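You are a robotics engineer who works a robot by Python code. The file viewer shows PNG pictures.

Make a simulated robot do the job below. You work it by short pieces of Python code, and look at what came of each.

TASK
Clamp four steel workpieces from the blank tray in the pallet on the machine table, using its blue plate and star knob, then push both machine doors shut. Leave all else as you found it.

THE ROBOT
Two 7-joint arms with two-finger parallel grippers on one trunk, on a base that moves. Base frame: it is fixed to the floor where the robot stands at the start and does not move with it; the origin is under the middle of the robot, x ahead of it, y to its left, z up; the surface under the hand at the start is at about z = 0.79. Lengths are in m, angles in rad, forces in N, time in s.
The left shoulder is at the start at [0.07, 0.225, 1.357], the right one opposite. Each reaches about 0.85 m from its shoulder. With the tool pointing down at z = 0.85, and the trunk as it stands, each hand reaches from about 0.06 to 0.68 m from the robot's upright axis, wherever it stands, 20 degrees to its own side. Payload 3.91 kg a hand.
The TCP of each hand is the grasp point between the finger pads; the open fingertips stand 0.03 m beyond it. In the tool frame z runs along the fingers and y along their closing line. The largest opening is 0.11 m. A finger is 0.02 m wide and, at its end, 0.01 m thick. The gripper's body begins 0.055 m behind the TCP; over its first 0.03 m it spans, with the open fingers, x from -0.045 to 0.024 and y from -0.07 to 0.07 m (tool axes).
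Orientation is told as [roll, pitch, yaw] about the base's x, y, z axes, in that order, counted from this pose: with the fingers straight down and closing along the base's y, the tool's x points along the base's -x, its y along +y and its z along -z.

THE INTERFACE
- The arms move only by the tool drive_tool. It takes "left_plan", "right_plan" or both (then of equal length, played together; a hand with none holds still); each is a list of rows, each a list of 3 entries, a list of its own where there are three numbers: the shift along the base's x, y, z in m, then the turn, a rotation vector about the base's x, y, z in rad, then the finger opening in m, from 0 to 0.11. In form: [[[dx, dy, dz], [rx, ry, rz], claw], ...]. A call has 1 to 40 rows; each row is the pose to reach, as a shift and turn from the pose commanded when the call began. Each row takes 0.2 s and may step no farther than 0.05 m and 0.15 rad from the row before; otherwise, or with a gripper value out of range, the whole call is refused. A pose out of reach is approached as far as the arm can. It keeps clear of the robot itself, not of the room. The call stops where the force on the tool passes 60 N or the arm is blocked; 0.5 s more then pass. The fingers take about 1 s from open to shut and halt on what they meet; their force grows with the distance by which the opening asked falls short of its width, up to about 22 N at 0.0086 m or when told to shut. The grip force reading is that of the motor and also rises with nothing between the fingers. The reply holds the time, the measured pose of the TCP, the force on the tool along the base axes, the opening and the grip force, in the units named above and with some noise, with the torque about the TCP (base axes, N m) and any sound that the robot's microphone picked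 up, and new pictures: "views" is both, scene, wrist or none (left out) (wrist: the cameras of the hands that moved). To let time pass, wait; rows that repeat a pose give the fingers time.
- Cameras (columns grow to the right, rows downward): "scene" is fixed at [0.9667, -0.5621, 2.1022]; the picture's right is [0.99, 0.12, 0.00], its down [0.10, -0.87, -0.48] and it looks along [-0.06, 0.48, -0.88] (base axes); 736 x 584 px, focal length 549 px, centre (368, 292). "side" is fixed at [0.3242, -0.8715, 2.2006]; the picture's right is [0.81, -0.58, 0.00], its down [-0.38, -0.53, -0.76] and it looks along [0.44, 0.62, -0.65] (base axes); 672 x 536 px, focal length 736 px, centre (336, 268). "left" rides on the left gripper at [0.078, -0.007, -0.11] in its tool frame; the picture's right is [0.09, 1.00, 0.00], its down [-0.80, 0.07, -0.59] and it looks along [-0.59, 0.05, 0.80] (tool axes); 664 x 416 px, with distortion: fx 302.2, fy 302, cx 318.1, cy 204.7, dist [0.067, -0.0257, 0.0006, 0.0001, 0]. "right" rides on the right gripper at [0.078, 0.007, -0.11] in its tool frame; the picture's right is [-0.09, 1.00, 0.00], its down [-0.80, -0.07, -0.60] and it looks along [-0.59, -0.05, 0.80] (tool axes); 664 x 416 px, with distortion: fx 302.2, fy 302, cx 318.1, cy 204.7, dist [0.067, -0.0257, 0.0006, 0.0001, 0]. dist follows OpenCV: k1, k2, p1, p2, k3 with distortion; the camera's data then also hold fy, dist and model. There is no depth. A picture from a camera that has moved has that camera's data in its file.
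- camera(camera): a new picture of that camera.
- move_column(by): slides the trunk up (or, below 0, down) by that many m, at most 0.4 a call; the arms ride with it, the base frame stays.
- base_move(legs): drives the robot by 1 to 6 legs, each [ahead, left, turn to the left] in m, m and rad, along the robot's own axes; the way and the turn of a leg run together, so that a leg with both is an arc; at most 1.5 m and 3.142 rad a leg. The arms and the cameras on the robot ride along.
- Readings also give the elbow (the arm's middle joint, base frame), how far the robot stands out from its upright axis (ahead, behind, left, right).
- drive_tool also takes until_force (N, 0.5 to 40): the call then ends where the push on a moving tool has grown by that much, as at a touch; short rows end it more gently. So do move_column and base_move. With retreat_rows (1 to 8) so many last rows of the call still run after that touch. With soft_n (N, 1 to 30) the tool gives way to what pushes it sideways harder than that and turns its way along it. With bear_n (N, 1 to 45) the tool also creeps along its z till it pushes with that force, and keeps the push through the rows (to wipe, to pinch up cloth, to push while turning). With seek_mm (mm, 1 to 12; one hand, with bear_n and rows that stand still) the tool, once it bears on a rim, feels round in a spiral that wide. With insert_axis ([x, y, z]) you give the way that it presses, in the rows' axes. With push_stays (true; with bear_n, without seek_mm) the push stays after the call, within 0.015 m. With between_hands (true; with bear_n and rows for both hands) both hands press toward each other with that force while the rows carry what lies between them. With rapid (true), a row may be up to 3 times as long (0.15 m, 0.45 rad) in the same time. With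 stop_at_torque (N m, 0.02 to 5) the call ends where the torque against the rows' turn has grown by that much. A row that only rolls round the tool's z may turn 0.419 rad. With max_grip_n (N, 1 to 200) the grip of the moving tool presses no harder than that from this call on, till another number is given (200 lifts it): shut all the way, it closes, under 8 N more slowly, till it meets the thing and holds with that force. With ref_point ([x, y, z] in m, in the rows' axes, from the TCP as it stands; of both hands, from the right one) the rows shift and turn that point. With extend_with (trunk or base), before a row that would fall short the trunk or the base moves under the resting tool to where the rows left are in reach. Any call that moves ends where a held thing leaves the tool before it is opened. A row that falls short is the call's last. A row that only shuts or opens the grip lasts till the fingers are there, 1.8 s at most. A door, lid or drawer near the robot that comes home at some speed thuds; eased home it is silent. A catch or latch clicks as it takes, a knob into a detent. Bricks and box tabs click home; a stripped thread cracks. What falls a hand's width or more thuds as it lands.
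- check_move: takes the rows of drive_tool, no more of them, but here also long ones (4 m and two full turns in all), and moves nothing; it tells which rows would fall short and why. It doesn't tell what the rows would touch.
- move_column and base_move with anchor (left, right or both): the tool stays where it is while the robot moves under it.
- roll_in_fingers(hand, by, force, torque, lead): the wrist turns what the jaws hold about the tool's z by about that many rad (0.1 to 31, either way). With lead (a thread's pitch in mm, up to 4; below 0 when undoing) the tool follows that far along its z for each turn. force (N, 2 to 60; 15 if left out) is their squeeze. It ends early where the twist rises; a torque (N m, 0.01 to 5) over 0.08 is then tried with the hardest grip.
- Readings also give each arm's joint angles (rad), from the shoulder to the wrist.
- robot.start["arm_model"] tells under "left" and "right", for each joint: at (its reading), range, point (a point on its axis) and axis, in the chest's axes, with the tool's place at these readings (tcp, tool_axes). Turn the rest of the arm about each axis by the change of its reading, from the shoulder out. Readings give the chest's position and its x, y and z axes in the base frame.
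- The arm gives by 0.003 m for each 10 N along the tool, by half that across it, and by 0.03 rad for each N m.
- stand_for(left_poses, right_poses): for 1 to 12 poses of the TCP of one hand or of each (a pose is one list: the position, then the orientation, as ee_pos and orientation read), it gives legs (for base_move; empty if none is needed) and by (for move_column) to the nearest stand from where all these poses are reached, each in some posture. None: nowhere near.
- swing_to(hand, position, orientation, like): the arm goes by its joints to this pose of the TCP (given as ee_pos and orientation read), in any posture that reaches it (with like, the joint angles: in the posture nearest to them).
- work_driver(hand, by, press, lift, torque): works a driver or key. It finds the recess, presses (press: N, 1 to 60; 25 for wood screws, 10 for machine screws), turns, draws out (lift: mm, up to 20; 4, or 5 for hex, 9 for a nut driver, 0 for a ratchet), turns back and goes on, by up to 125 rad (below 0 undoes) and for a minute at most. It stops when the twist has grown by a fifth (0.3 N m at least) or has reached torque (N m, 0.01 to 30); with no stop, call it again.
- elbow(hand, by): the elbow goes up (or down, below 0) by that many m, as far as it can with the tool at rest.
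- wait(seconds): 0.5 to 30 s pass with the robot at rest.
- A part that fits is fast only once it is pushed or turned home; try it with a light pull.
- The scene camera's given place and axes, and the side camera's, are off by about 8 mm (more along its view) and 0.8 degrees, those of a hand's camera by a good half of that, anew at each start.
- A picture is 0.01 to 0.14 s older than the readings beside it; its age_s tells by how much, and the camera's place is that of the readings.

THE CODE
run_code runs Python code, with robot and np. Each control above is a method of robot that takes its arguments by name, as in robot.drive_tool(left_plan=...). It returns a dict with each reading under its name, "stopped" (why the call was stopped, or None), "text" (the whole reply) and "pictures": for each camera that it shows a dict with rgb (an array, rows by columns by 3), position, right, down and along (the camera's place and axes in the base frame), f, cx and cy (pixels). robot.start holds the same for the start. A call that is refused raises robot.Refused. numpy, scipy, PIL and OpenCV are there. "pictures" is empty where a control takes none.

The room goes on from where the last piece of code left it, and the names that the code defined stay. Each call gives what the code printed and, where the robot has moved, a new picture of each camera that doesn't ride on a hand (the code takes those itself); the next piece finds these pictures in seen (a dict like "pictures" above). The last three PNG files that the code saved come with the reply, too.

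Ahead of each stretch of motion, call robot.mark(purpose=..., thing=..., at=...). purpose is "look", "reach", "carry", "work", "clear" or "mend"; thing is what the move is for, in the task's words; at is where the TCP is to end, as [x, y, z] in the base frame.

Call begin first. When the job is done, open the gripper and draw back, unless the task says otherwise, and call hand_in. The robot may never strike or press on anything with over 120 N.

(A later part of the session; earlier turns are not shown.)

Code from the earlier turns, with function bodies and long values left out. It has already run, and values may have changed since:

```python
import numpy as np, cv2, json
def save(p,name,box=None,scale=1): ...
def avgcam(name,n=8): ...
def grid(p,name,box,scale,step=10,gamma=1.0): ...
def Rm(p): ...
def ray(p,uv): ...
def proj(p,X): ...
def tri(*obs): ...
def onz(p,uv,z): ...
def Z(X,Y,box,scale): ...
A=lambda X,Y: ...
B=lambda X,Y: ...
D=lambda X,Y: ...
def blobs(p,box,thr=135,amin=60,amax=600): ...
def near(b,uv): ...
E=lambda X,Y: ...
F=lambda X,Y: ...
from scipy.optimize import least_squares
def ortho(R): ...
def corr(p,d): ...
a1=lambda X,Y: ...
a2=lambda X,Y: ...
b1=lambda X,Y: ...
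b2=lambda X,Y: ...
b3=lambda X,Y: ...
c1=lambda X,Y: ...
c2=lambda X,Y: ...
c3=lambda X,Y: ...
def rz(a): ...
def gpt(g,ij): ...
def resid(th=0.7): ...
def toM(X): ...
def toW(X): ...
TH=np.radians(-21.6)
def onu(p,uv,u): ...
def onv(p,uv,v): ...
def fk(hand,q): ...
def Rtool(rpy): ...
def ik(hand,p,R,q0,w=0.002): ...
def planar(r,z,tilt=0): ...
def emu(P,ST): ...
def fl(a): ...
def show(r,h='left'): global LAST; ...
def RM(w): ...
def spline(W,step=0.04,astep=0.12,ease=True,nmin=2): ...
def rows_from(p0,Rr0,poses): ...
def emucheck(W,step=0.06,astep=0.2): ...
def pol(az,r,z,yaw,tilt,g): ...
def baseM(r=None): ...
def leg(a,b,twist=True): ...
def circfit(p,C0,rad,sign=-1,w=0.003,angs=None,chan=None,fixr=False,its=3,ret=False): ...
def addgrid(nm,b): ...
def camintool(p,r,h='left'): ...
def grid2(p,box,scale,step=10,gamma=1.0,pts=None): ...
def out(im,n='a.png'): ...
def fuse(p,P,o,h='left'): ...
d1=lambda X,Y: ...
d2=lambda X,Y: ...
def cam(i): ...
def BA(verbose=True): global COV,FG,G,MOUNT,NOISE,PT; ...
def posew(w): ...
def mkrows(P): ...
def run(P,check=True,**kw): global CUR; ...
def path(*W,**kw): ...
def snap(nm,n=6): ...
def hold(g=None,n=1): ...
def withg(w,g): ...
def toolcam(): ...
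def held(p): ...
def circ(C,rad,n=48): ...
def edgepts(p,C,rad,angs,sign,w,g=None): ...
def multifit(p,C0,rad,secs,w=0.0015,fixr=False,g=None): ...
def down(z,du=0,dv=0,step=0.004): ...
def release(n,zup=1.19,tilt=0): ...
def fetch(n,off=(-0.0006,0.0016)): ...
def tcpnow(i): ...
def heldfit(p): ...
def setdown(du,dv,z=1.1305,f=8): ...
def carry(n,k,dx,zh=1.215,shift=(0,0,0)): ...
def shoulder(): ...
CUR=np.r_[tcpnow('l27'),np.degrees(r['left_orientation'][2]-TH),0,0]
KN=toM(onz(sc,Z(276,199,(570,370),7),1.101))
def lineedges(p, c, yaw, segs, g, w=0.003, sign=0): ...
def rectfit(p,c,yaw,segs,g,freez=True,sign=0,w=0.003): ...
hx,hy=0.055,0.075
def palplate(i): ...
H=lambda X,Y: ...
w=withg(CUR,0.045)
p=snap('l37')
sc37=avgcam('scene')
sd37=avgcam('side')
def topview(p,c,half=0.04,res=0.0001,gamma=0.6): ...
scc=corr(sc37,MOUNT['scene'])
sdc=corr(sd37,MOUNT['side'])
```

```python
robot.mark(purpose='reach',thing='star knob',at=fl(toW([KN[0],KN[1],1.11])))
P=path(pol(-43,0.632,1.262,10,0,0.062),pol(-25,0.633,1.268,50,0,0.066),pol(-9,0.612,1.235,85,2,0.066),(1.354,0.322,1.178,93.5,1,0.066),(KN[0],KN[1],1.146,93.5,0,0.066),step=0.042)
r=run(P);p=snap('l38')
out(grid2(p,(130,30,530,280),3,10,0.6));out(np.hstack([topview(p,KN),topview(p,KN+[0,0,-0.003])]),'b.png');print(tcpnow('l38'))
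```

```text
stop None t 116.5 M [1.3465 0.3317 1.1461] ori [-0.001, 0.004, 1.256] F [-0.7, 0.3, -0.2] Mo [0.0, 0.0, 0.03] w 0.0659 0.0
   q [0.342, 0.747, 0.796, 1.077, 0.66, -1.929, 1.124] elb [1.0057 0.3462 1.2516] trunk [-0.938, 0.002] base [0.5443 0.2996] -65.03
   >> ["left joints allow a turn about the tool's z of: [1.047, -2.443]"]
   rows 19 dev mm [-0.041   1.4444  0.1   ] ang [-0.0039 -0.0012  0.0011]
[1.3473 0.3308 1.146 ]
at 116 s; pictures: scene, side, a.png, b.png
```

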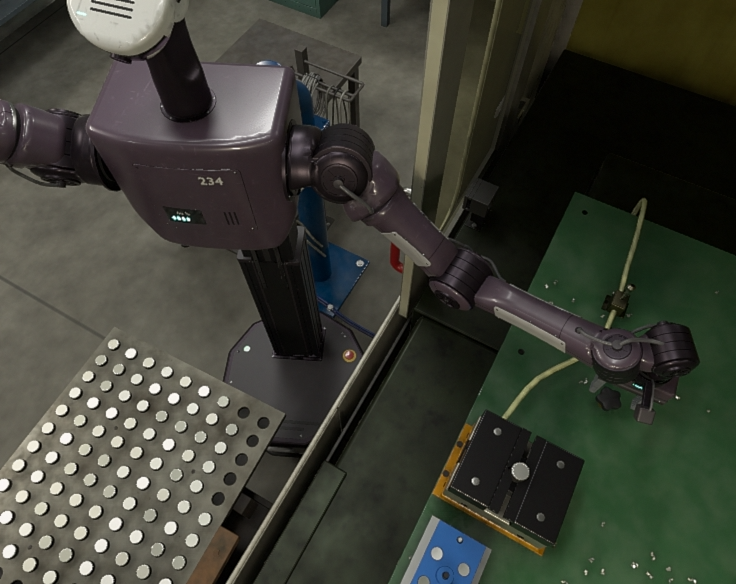

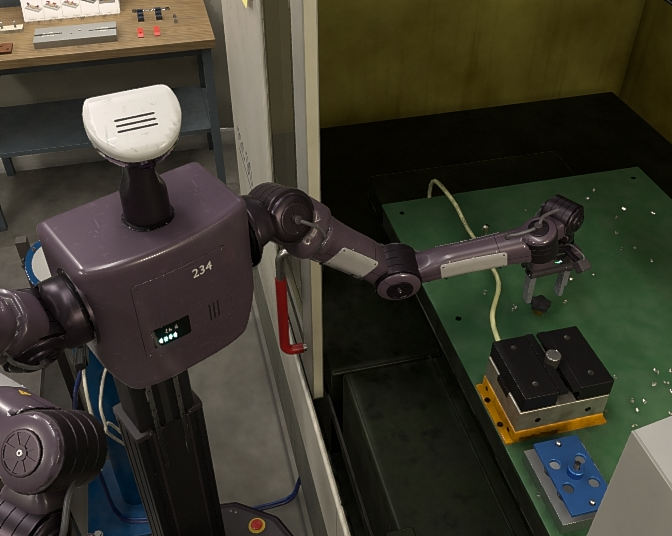

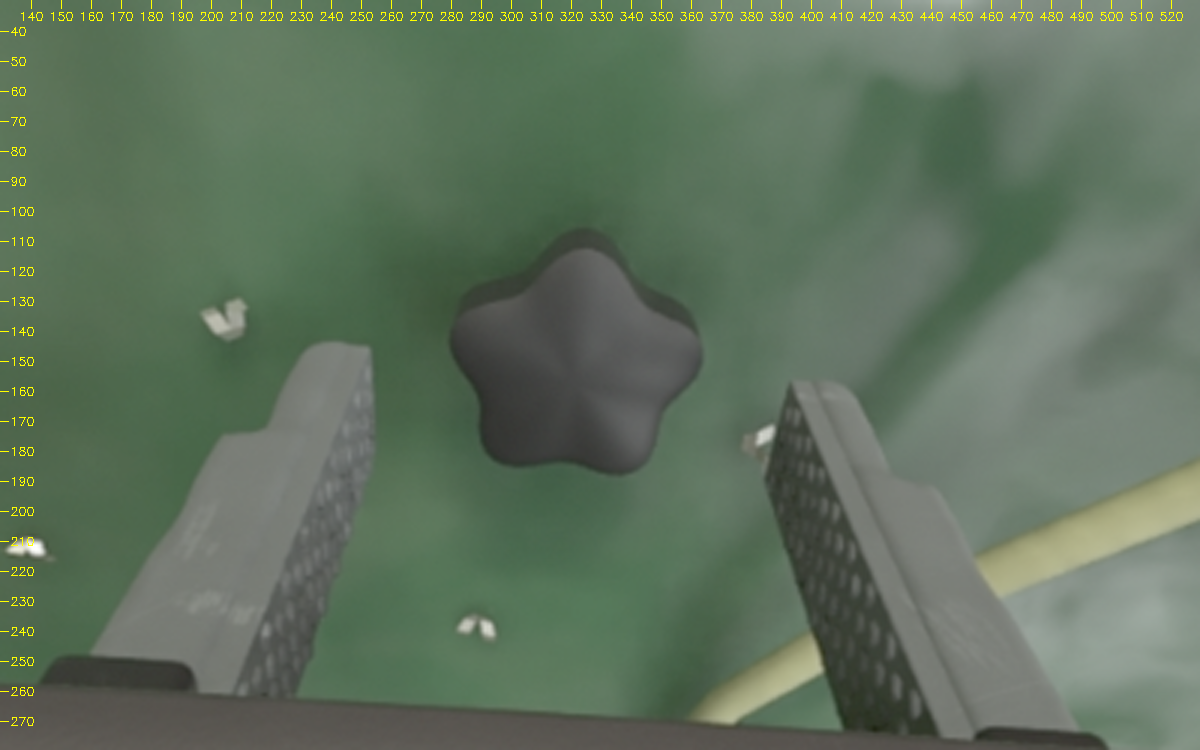

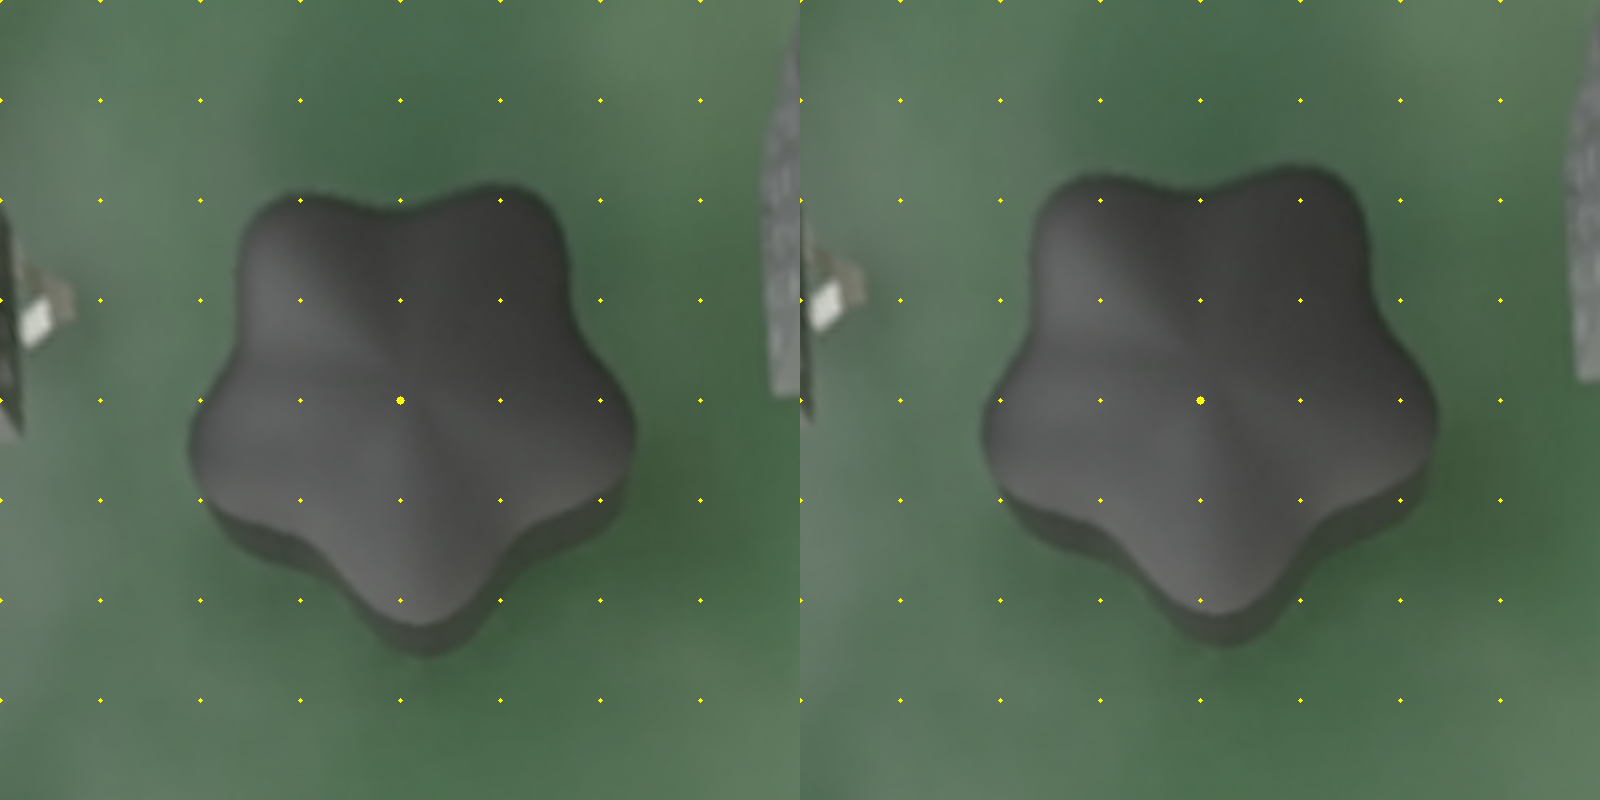

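```python
def starfit(p,c,th0,g,angs,r0=0.0205,a=0.0025,fix=False,w=0.003,sign=0):
    x=np.array([c[0],c[1],np.radians(th0),r0,a]);z=c[2]
    for it in range(4):
        E_=[]
        for an in angs:
            E_+=edgepts(p,toW([x[0],x[1],z]),x[3]+x[4]*np.cos(5*(np.radians(an)-x[2])),[an],sign,w,g)
        E_=toM(np.array(E_))
        def f(y):
            d=E_[:,:2]-y[:2];rr,aa=(r0,a) if fix else y[3:5]
            return np.hypot(*d.T)-rr-aa*np.cos(5*(np.arctan2(d[:,1],d[:,0])-y[2]))
        s=least_squares(f,x,loss='cauchy',f_scale=0.0003,x_scale=[1e-3,1e-3,.05,1e-3,1e-3]);x=s.x;w=max(0.001,w*0.6)
    return np.array([x[0],x[1],z]),np.degrees(x[2]),x[3],x[4],np.median(np.abs(s.fun))
def knobfit(i,z,c=KN):
    p=cam(i);g=p['rgbf'];gg=g[:,:,1]-0.5*(g[:,:,0]+g[:,:,2])
    return starfit(p,[c[0],c[1],z],273.5,gg,range(-15,200,3),sign=1)
k1=knobfit('l38',1.102);print(k1)
d=k1[0][:2]-tcpnow('l38')[:2];print(d)
r=run(path((CUR[0]+d[0],CUR[1]+d[1],1.107,93.5,0,0.06),step=0.02));p=snap('l39')
for z in(1.098,1.100,1.102,1.104,1.106):
    print(knobfit('l38',z),'\n',knobfit('l39',z))
print(tcpnow('l39'))
out(grid2(p,(130,30,530,280),3,10,0.6))
```

```text
(array([1.3475, 0.3308, 1.102 ]), np.float64(273.16298337029093), np.float64(0.020538567682608748), np.float64(0.002583512883293102), np.float64(6.146219925501147e-05))
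[ 0.0002 -0.    ]
stop None t 117.5 M [1.3475 0.3307 1.1046] ori [0.007, 0.003, 1.256] F [-0.2, 0.2, 0.0] Mo [0.02, 0.02, -0.02] w 0.0594 0.0
   q [0.358, 0.698, 0.827, 1.016, 0.66, -1.829, 1.108] elb [1.0002 0.3369 1.2418] trunk [-0.938, 0.002] base [0.5443 0.2996] -65.03
   >> ["left joints allow a turn about the tool's z of: [1.047, -2.618]"]
   rows 4 dev mm [ 0.8102  0.4804 -2.4   ] ang [-0.0034  0.0068  0.0011]
(array([1.3471, 0.3328, 1.098 ]), np.float64(273.16285869265045), np.float64(0.021100123119262296), np.float64(0.0026547582864905384), np.float64(6.416052426984494e-05)) 
 (array([1.348 , 0.3331, 1.098 ]), np.float64(273.1748691335728), np.float64(0.020995684284688006), np.float64(0.0026165042742768373), np.float64(4.039964641121827e-05))
(array([1.3473, 0.3318, 1.1   ]), np.float64(273.1672397619146), np.float64(0.02082135264454914), np.float64(0.002619946714219115), np.float64(6.321725175399371e-05)) 
 (array([1.3482, 0.3317, 1.1   ]), np.float64(273.1686385900662), np.float64(0.020611973703919644), np.float64(0.0025686856779825536), np.float64(3.847007037832396e-05))
(array([1.3475, 0.3308, 1.102 ]), np.float64(273.16298337029093), np.float64(0.020538567682608748), np.float64(0.002583512883293102), np.float64(6.146219925501147e-05)) 
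 (array([1.3484, 0.3303, 1.102 ]), np.float64(273.1701744150019), np.float64(0.020231957992526556), np.float64(0.0025203469703366376), np.float64(3.721180443193284e-05))
(array([1.3476, 0.3297, 1.104 ]), np.float64(273.1731295624786), np.float64(0.020262767697230073), np.float64(0.0025512325516798585), np.float64(5.694858186806591e-05)) 
 (array([1.3487, 0.3289, 1.104 ]), np.float64(273.1784534711923), np.float64(0.01985014573184482), np.float64(0.002475369115795844), np.float64(3.496781524968363e-05))
(array([1.3478, 0.3287, 1.106 ]), np.float64(273.17182875177394), np.float64(0.019978473154578694), np.float64(0.002513755628839116), np.float64(6.248242382805272e-05)) 
 (array([1.3489, 0.3275, 1.106 ]), np.float64(273.16450111420676), np.float64(0.019469781610002658), np.float64(0.0024246617440851445), np.float64(3.447365403033871e-05))
[1.3469 0.3307 1.1055]
at 118 s; pictures: scene, side, a.png
```

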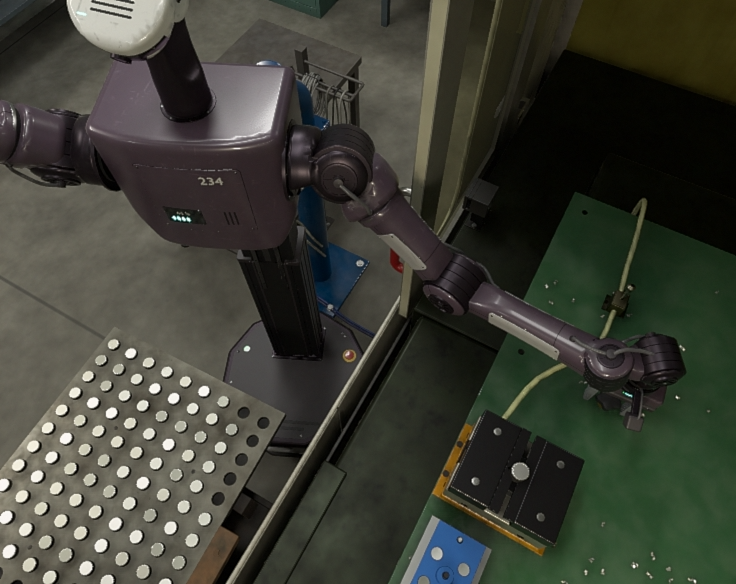

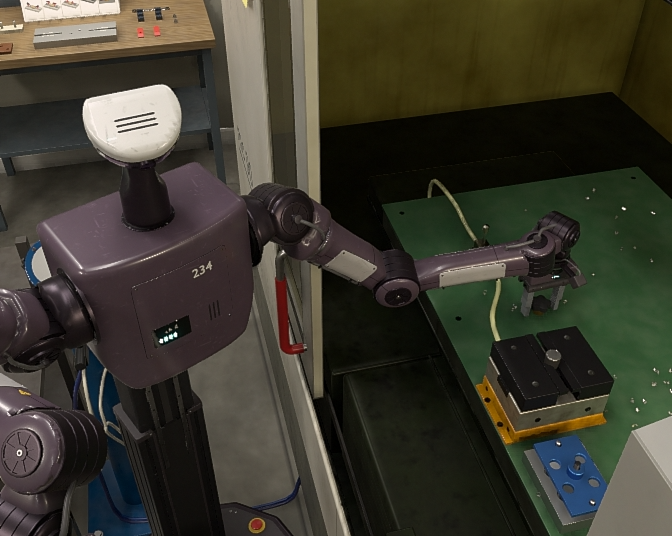

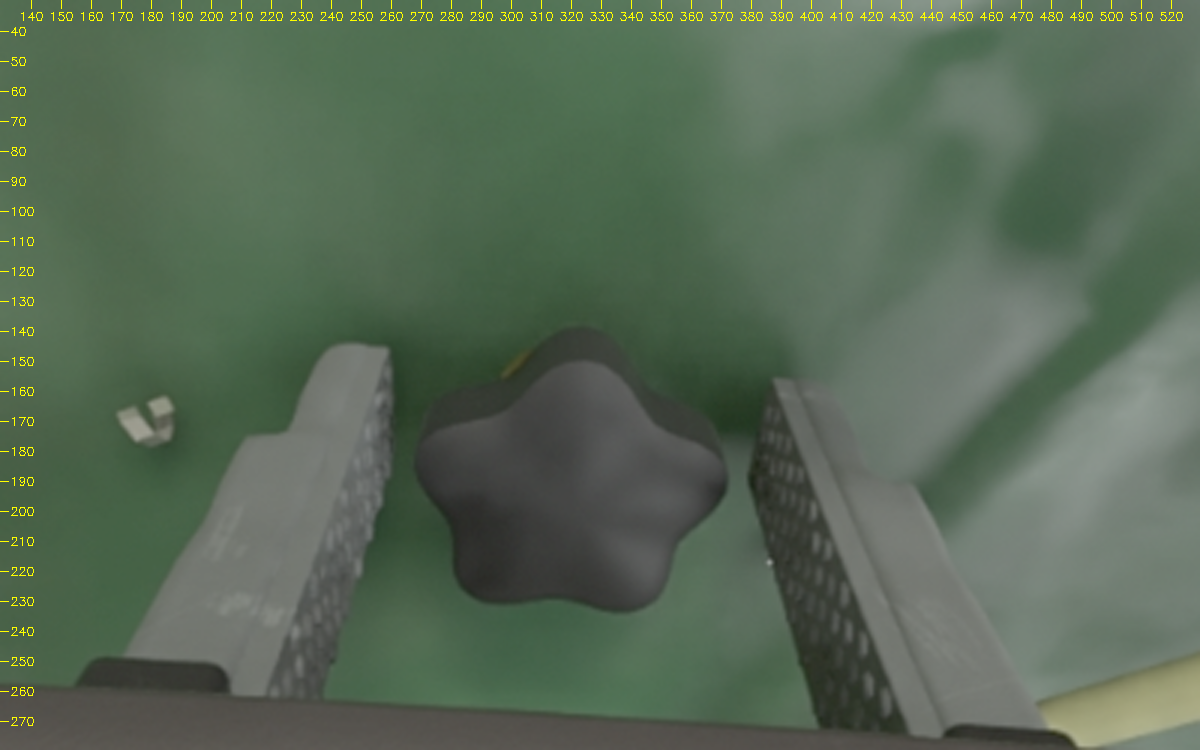

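```python
for z in(1.094,1.096,1.098,1.100,1.102):
    o=[]
    for q,an in((scc,range(-20,140,3)),(sdc,range(-25,135,3))):
        g=q['rgbf'];o.append(starfit(q,[KN[0],KN[1]+0.002,z],273.2,g[:,:,1],an,sign=1,r0=0.0211+(1.098-z)*0.15,a=0.00265,fix=True,w=0.004))
    print(z,'scene',o[0][0][:2],'side',o[1][0][:2],'l38',knobfit('l38',z)[0][:2],'l39',knobfit('l39',z)[0][:2])
# check of the still cameras on the plate's boss, as it lay nearby
print(toM(onz(cam('sd'),Z(1339-840,388,(515,270),7),1.0935)))
print('hub',toM(onz(cam('l39'),(301,149.5),1.07)))
pp=cam('l28');g=pp['rgbf'];print(toM(multifit(pp,toW([1.3475,0.332,1.07]),0.012,[(range(270,350,4),-1)],w=0.004,g=g[:,:,0])[0]),multifit(pp,toW([1.3475,0.332,1.07]),0.012,[(range(270,350,4),-1)],w=0.004,g=g[:,:,0])[1:])
out(np.hstack([topview(pp,[1.3475,0.332,1.07]),topview(cam('l39'),[1.3475,0.332,1.07])]))
```

```text
1.094 scene [1.3485 0.3341] side [1.3508 0.3356] l38 [1.3468 0.3348] l39 [1.348  0.3282]
1.096 scene [1.3482 0.3334] side [1.3497 0.334 ] l38 [1.347  0.3338] l39 [1.3478 0.3345]
1.098 scene [1.3479 0.3326] side [1.3485 0.3324] l38 [1.3471 0.3328] l39 [1.348  0.3331]
1.1 scene [1.3475 0.3318] side [1.3474 0.3308] l38 [1.3473 0.3318] l39 [1.3482 0.3317]
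1.102 scene [1.3472 0.3311] side [1.3462 0.3292] l38 [1.3475 0.3308] l39 [1.3484 0.3303]
[1.4131 0.2462 1.0935]
hub [1.3583 0.3245 1.07  ]
[1.3474 0.334  1.07  ] (np.float64(0.014983033191629696), 0.000603923083648419, 19)
at 118 s; pictures: a.png
```

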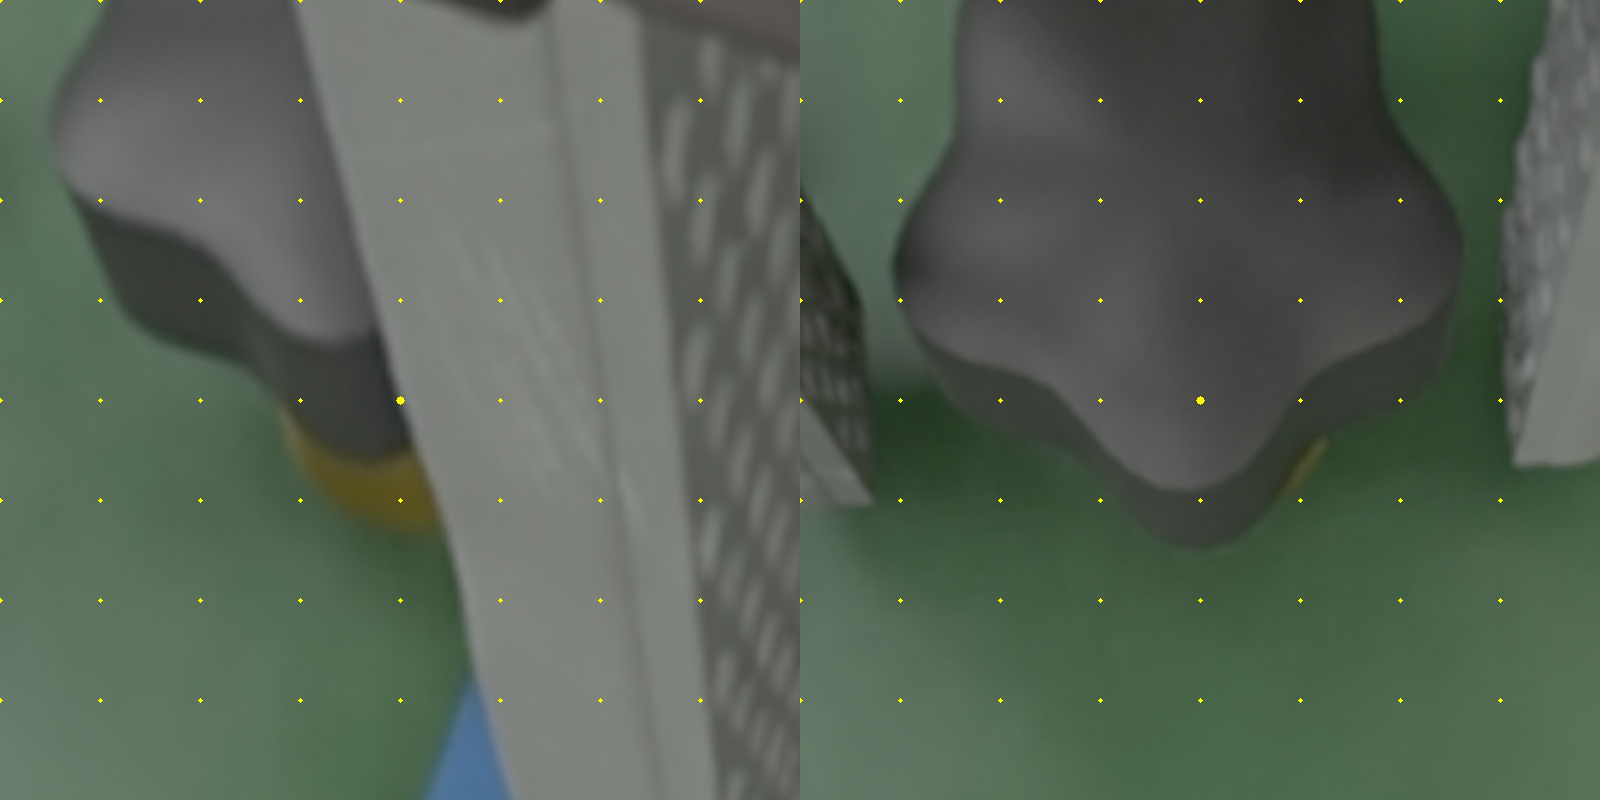

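```python
w=CUR.copy();w[:3]+=[0.0009,0.0019,0.0005];w[5]=0.054
r=run([w,withg(w,0)]);p=snap('l40')
def knobheld(i,z=-0.007):
    q=held(cam(i));g=q['rgbf'];return starfit(q,[0,0,z],180,g[:,:,1],range(-75,76,3),sign=1)
print(knobheld('l39'),knobheld('l40'),tcpnow('l40'))
out(grid2(p,(200,100,450,280),4,10,0.6))
```

```text
stop None t 118.9 M [1.3483 0.3328 1.1058] ori [0.003, -0.001, 1.256] F [0.4, -0.2, 0.5] Mo [0.01, 0.0, -0.01] w 0.0439 22.5
   q [0.358, 0.702, 0.826, 1.012, 0.658, -1.826, 1.108] elb [1.0012 0.3367 1.2427] trunk [-0.938, 0.002] base [0.5443 0.2996] -65.03
   >> ["left joints allow a turn about the tool's z of: [1.047, -2.618]"]
   rows 2 dev mm [ 0.679   0.7132 -1.7   ] ang [0.0008 0.0031 0.0011]
(array([ 0.0022, -0.0011, -0.007 ]), np.float64(179.81826739884386), np.float64(0.02094874728224898), np.float64(0.002628533209423888), np.float64(4.270302750334818e-05)) (array([ 0.0003,  0.    , -0.007 ]), np.float64(179.48388425557323), np.float64(0.020998128574112224), np.float64(0.0026706352287098377), np.float64(3.2572918472707204e-05)) [1.3478 0.3322 1.106 ]
at 119 s; pictures: scene, side, a.png
```

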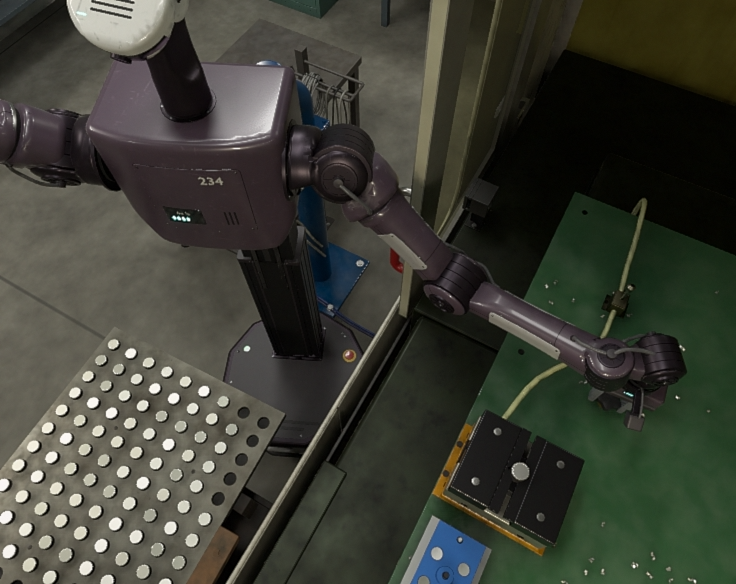

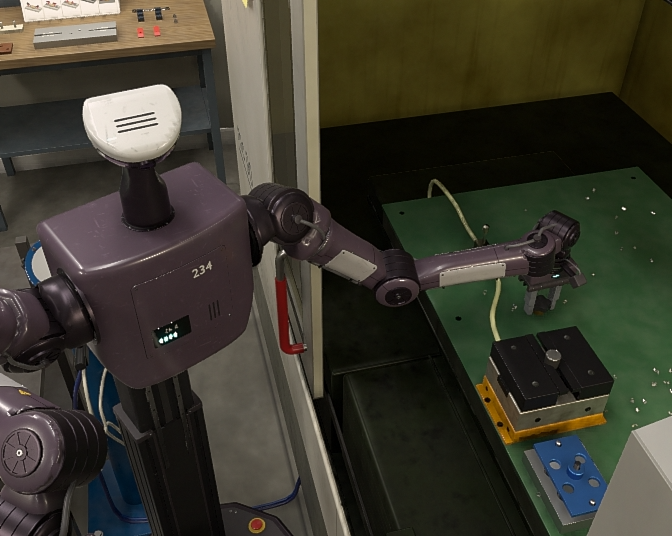

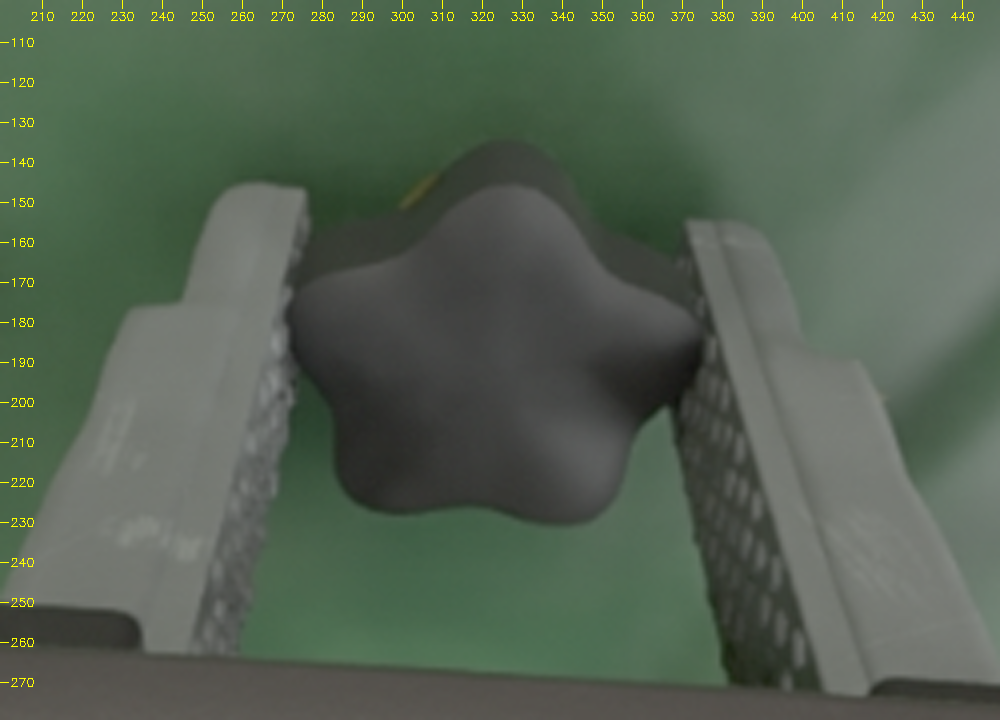

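```python
CUR[:3]+=[0.0004,0.0005,-0.001]
robot.mark(purpose='carry',thing='star knob onto the stud',at=fl(toW([1.1992,-0.0905,1.183])))
u,v=CUR[:2]
P=path((u+0.002,v,1.135,93.5,0,0),pol(-6,0.605,1.21,95,4,0),pol(-15,0.636,1.27,100,3,0),pol(-28,0.638,1.276,108,2,0),pol(-41,0.634,1.262,117,1,0),(1.2025,-0.0925,1.218,120,0,0),(1.1992,-0.0905,1.192,120,0,0),step=0.035)
r=run(P);p=snap('l41');print(knobheld('l41'),tcpnow('l41'))
out(grid2(p,(130,0,530,280),3,10,0.7))
```

```text
stop None t 124.3 M [ 1.1995 -0.0907  1.1913] ori [0.002, 0.006, 1.716] F [0.1, -0.2, -0.5] Mo [-0.01, -0.03, 0.01] w 0.0439 21.9
   q [0.953, 0.351, -0.113, 0.895, 0.836, -1.977, 2.215] elb [0.9694 0.1572 1.2917] trunk [-0.938, 0.002] base [0.5443 0.2996] -65.03
   >> ["left joints allow a turn about the tool's z of: [2.443, -1.396]"]
   rows 21 dev mm [ 0.3219 -0.1955 -0.7   ] ang [-0.0062 -0.0013 -0.0014]
(array([ 0.0003,  0.    , -0.007 ]), np.float64(179.57380475021887), np.float64(0.020906972553348235), np.float64(0.0026290893999541616), np.float64(3.593160473796208e-05)) [ 1.1991 -0.0917  1.191 ]
at 124 s; pictures: scene, side, a.png
```

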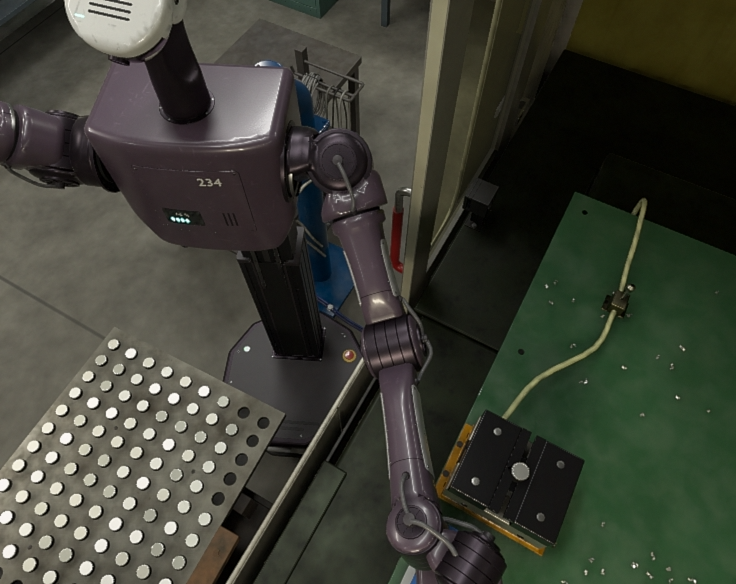

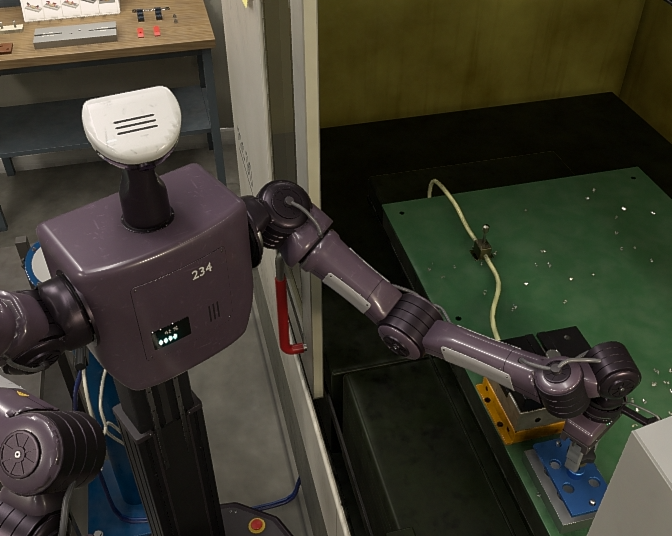

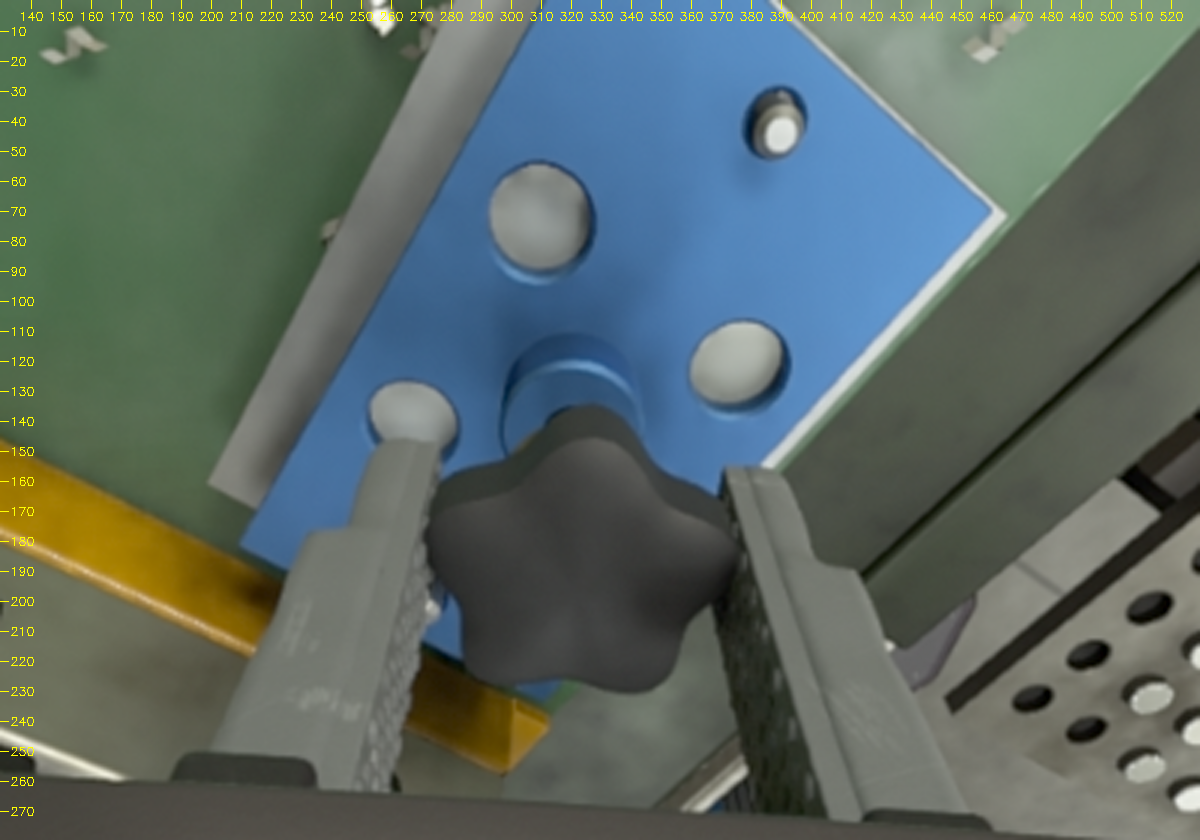

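```python
g=p['rgbf']
sp=[((-hx,-.072),(-hx,.0),(-1,0)),((hx,-.02),(hx,.07),(1,0)),((-.053,-hy),(0.0,-hy),(0,-1)),((.03,hy),(.053,hy),(0,1))]
a=rectfit(p,[1.199,-0.0907,1.0975],0,sp,g[:,:,0],sign=-1,w=0.002);print('pallet',a)
sl=[((-.042,-.07),(-.042,-.005),(-1,0)),((.042,-.04),(.042,.07),(1,0)),((-.04,-.072),(.01,-.072),(0,-1))]
b=rectfit(p,[1.199,-0.0907,1.1186],0,sl,g[:,:,2]-g[:,:,0],sign=-1,w=0.002);print('plate',b)
Rt=rz(TH).T@Rtool(LAST['left_orientation']);kb=tcpnow('l41')+Rt@[-0.0003,0,0.036];print('knob bottom',kb)
print('pin',toM(onz(p,Z(781,134,(130,0),3),1.1246)))
```

```text
pallet (array([ 1.1992, -0.091 ,  1.0957]), np.float64(-0.04299039955578264), np.float64(3.3588349416205365e-05), 117)
plate (array([ 1.1993, -0.0916,  1.116 ]), np.float64(-0.1282952266238352), np.float64(4.7515831732847236e-06), 112)
knob bottom [ 1.199  -0.0917  1.155 ]
pin [ 1.1993 -0.1513  1.1246]
at 124 s; pictures: none, as the robot has not moved
```

```python
r=setdown(0.0002,0.0007,z=1.174,f=5)
p=snap('l42');print(knobheld('l42'),tcpnow('l42'))
def palfit(i):
    p=cam(i);return rectfit(p,[1.199,-0.0907,1.097],0,sp,p['rgbf'][:,:,0],sign=-1,w=0.002)
print(palfit('l42'))
sd42=avgcam('side')
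out(np.hstack([grid2(p,(130,0,530,280),2,20,0.7),grid2(sd42,(535,420,615,500),7,10,0.7)]))
```

```text
stop stopped in row 7 (left hand): the force on the tool changed by as much as was asked; the commanded pose now lies on the row's line, as far along as the tool got t 126.2 M [ 1.1986 -0.0911  1.176 ] ori [0.0, 0.006, 1.716] F [1.7, 0.2, 0.9] Mo [0.03, -0.03, -0.02] w 0.0439 21.9
   q [0.939, 0.333, -0.089, 0.878, 0.841, -1.936, 2.204] elb [0.9643 0.1553 1.2919] trunk [-0.938, 0.002] base [0.5443 0.2996] -65.03
   >> ["left joints allow a turn about the tool's z of: [2.443, -1.396]", "stopped in row 7 (left hand): the force on the tool changed by as much as was asked; the commanded pose now lies on the row's line, as far along as the tool got"]
(array([ 0.0002,  0.0001, -0.007 ]), np.float64(179.48471612955092), np.float64(0.020873035482257277), np.float64(0.0025750965185831268), np.float64(3.6434093647697355e-05)) [ 1.1992 -0.0916  1.1761]
(array([ 1.1989, -0.0911,  1.0962]), np.float64(-0.1309872076993956), np.float64(3.287579694738474e-05), 114)
at 126 s; pictures: scene, side, a.png
```

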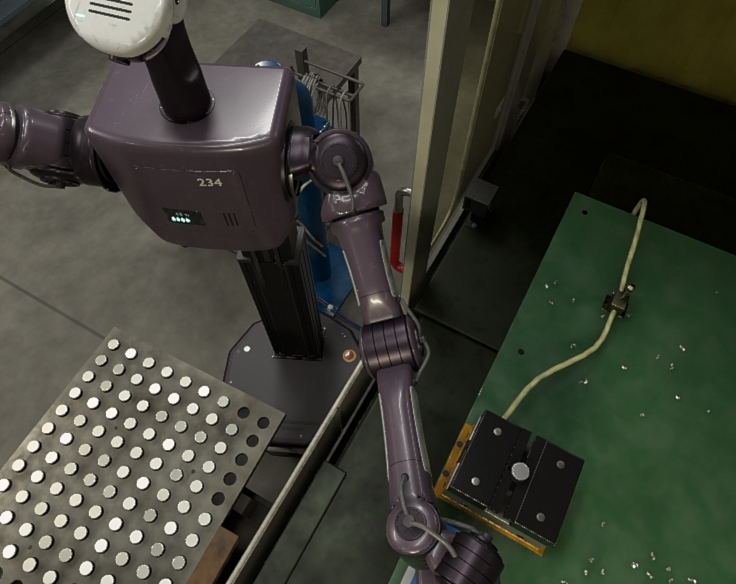

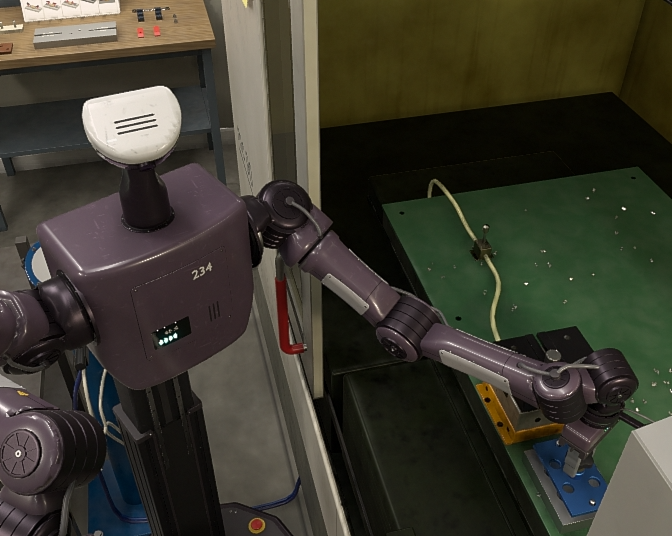

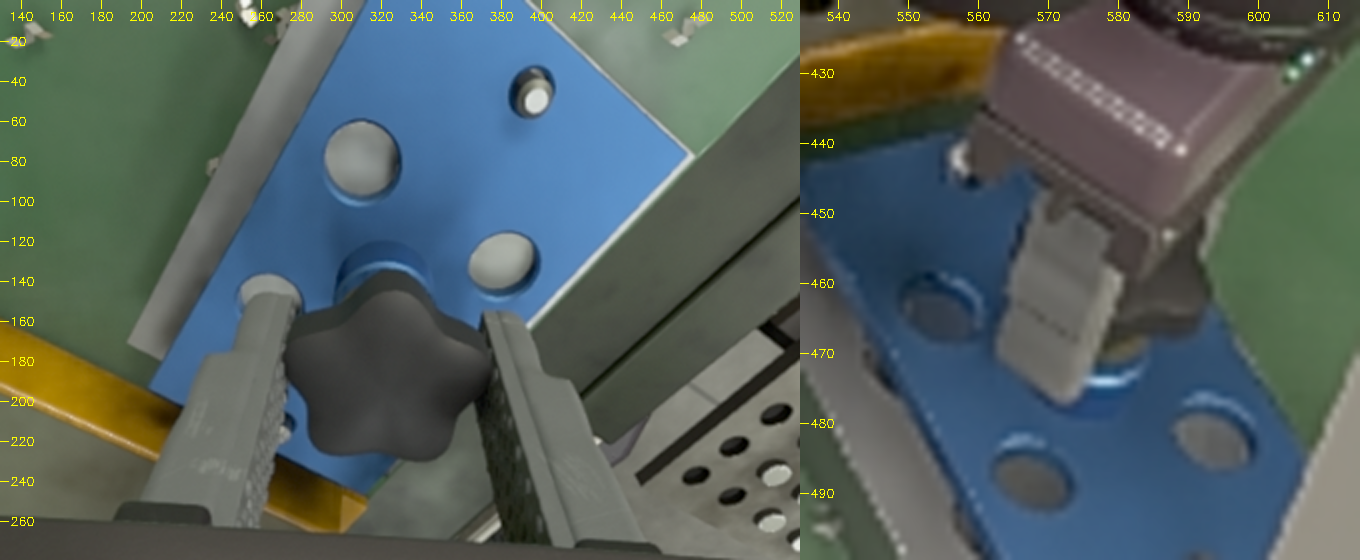

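```python
robot.mark(purpose='work',thing='star knob, screwed down on the blue plate',at=fl(toW([1.199,-0.091,1.169])))
def extra(r):
    e=[l for l in r['text'].split('\n') if not l.startswith(('left_','right_','time_s','trunk t','robot x','stands out','chest'))]
    if e: print('   >>',e)
def turn(deg,g,dz=0,step=0.33,pre=[],post=[],dxy=(0,0),**kw):
    a=np.radians(deg);n=int(np.ceil(abs(a)/step));d=toW([dxy[0],dxy[1],dz])
    rows=[[[0,0,0],[0,0,0],x] for x in pre]+[[fl(d*i/n),[0,0,float(a*i/n)],g] for i in range(1,n+1)]
    rows+=[[rows[-1][0],rows[-1][1],x] for x in post]
    t=robot.check_move(left_plan=rows)['text']
    if 'every row' not in t: raise RuntimeError(t)
    r=robot.drive_tool(left_plan=rows,**kw);show(r);extra(r);return r
r=turn(-126,0,step=0.25,bear_n=4,stop_at_torque=0.4)
p=snap('l43');print(knobheld('l43'),tcpnow('l43'))
sp0=[((-hx,-.072),(-hx,.072),(-1,0)),((-.053,-hy),(-.044,-hy),(0,-1)),((-.053,hy),(-.044,hy),(0,1))]
def pal0(i):
    p=cam(i);a=rectfit(p,[1.199,-0.0907,1.097],0,sp0,p['rgbf'][:,:,0],sign=-1,w=0.003);k=knobheld(i);rel=tcpnow(i)-a[0]
    print('   tcp rel pallet mm',rel*1e3,'knob',k[0][:2]*1e3,round(k[1],1),round(k[2]*1e3,2));return rel,k
pal0('l43')
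sd42=avgcam('side')
out(np.hstack([grid2(p,(130,0,530,280),2,20,0.7),grid2(sd42,(535,420,615,500),7,10,0.7)]))
```

```text
stop None t 128.4 M [ 1.1986 -0.0911  1.1755] ori [0.002, 0.004, -0.487] F [3.4, 0.0, 3.5] Mo [0.0, -0.01, 0.06] w 0.0439 22.0
   q [0.862, 0.264, 0.262, 1.016, -0.093, -1.908, 0.749] elb [0.9487 0.1562 1.2695] trunk [-0.938, 0.002] base [0.5443 0.2996] -65.03
   >> ["left joints allow a turn about the tool's z of: [0.175, -3.665]"]
(array([ 0.   ,  0.   , -0.007]), np.float64(179.65971375991066), np.float64(0.02091032936992634), np.float64(0.002660409347168192), np.float64(4.544440033930983e-05)) [ 1.1985 -0.0903  1.1757]
   tcp rel pallet mm [-0.5471 -0.1239 79.584 ] knob [0.0128 0.022 ] 179.7 20.91
at 128 s; pictures: scene, side, a.png
```

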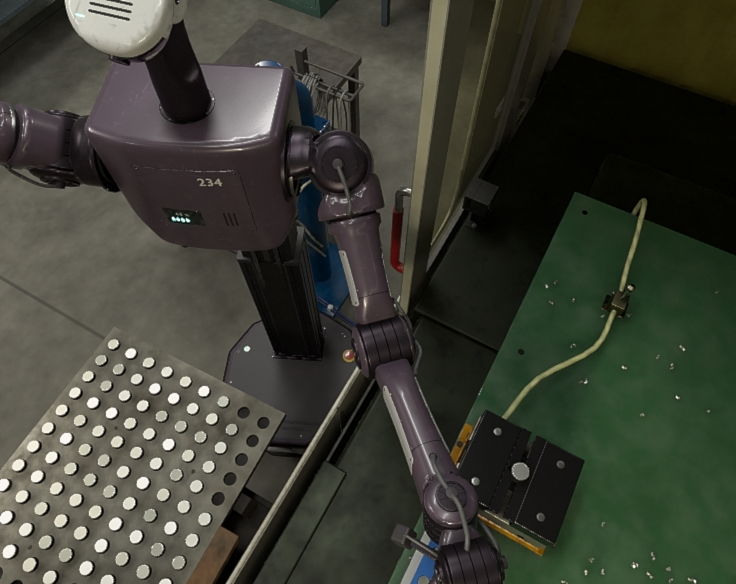

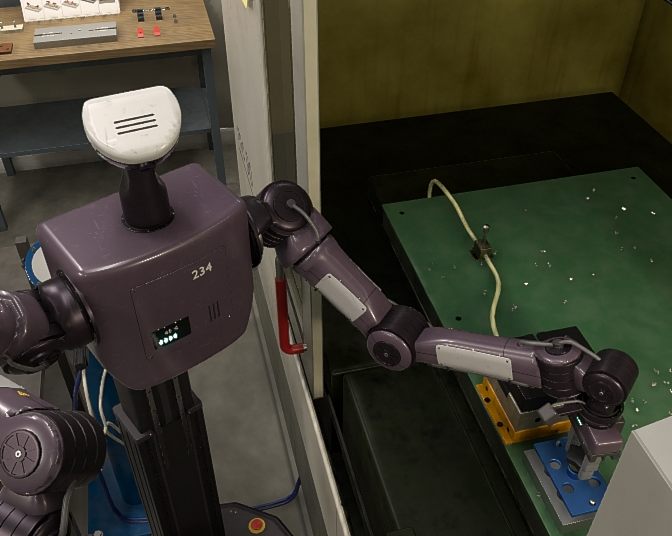

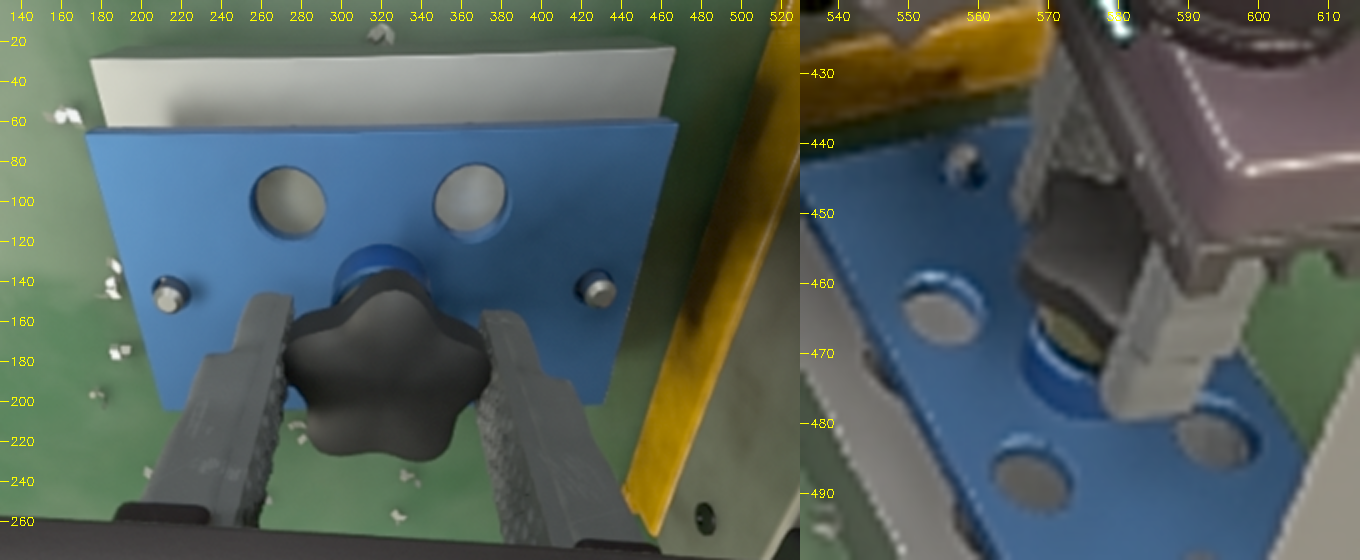

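```python
PH=180;NS=0
def knobheld(i,z=-0.007):
    q=held(cam(i));g=q['rgbf'];return starfit(q,[0,0,z],PH,g[:,:,1],range(-75,76,3),sign=1)
def stroke(dxy=(0,0),tq=0.4):
    global PH,NS
    r=turn(180,0.058,step=0.4,pre=[0.058],post=[0],dxy=dxy)
    if r['stopped']: return r
    r=turn(-180,0,step=0.33,bear_n=3,stop_at_torque=tq);PH=(PH+36)%72+144;NS+=1
    snap('k%d'%NS)
    if not r['stopped']: pal0('k%d'%NS)
    return r
r=stroke((0.0005,0.0002))
p=cam('k1');sd42=avgcam('side')
out(np.hstack([grid2(p,(130,0,530,280),2,20,0.7),grid2(sd42,(535,420,615,500),7,10,0.7)]))
```

```text
stop None t 132.9 M [ 1.2001 -0.0903  1.1748] ori [-0.003, 0.003, 2.657] F [2.3, 0.8, -0.3] Mo [-0.01, 0.02, 0.04] w 0.0441 21.8
   q [1.08, 0.321, -0.229, 0.627, 1.236, -1.941, 2.78] elb [0.9677 0.1343 1.3233] trunk [-0.938, 0.002] base [0.5443 0.2996] -65.03
   >> ["left joints allow a turn about the tool's z of: [3.316, -0.524]"]
stop None t 135.4 M [ 1.1974 -0.0897  1.1741] ori [-0.002, -0.004, -0.486] F [-1.1, -1.1, 2.1] Mo [0.07, -0.04, 0.06] w 0.0441 21.4
   q [0.852, 0.265, 0.248, 1.025, -0.042, -1.901, 0.707] elb [0.9502 0.1615 1.2683] trunk [-0.938, 0.002] base [0.5443 0.2996] -65.03
   >> ["left joints allow a turn about the tool's z of: [0.175, -3.491]"]
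   tcp rel pallet mm [-1.2755  0.045  77.4007] knob [2.0202 0.1744] 143.5 21.06
at 135 s; pictures: scene, side, a.png
```

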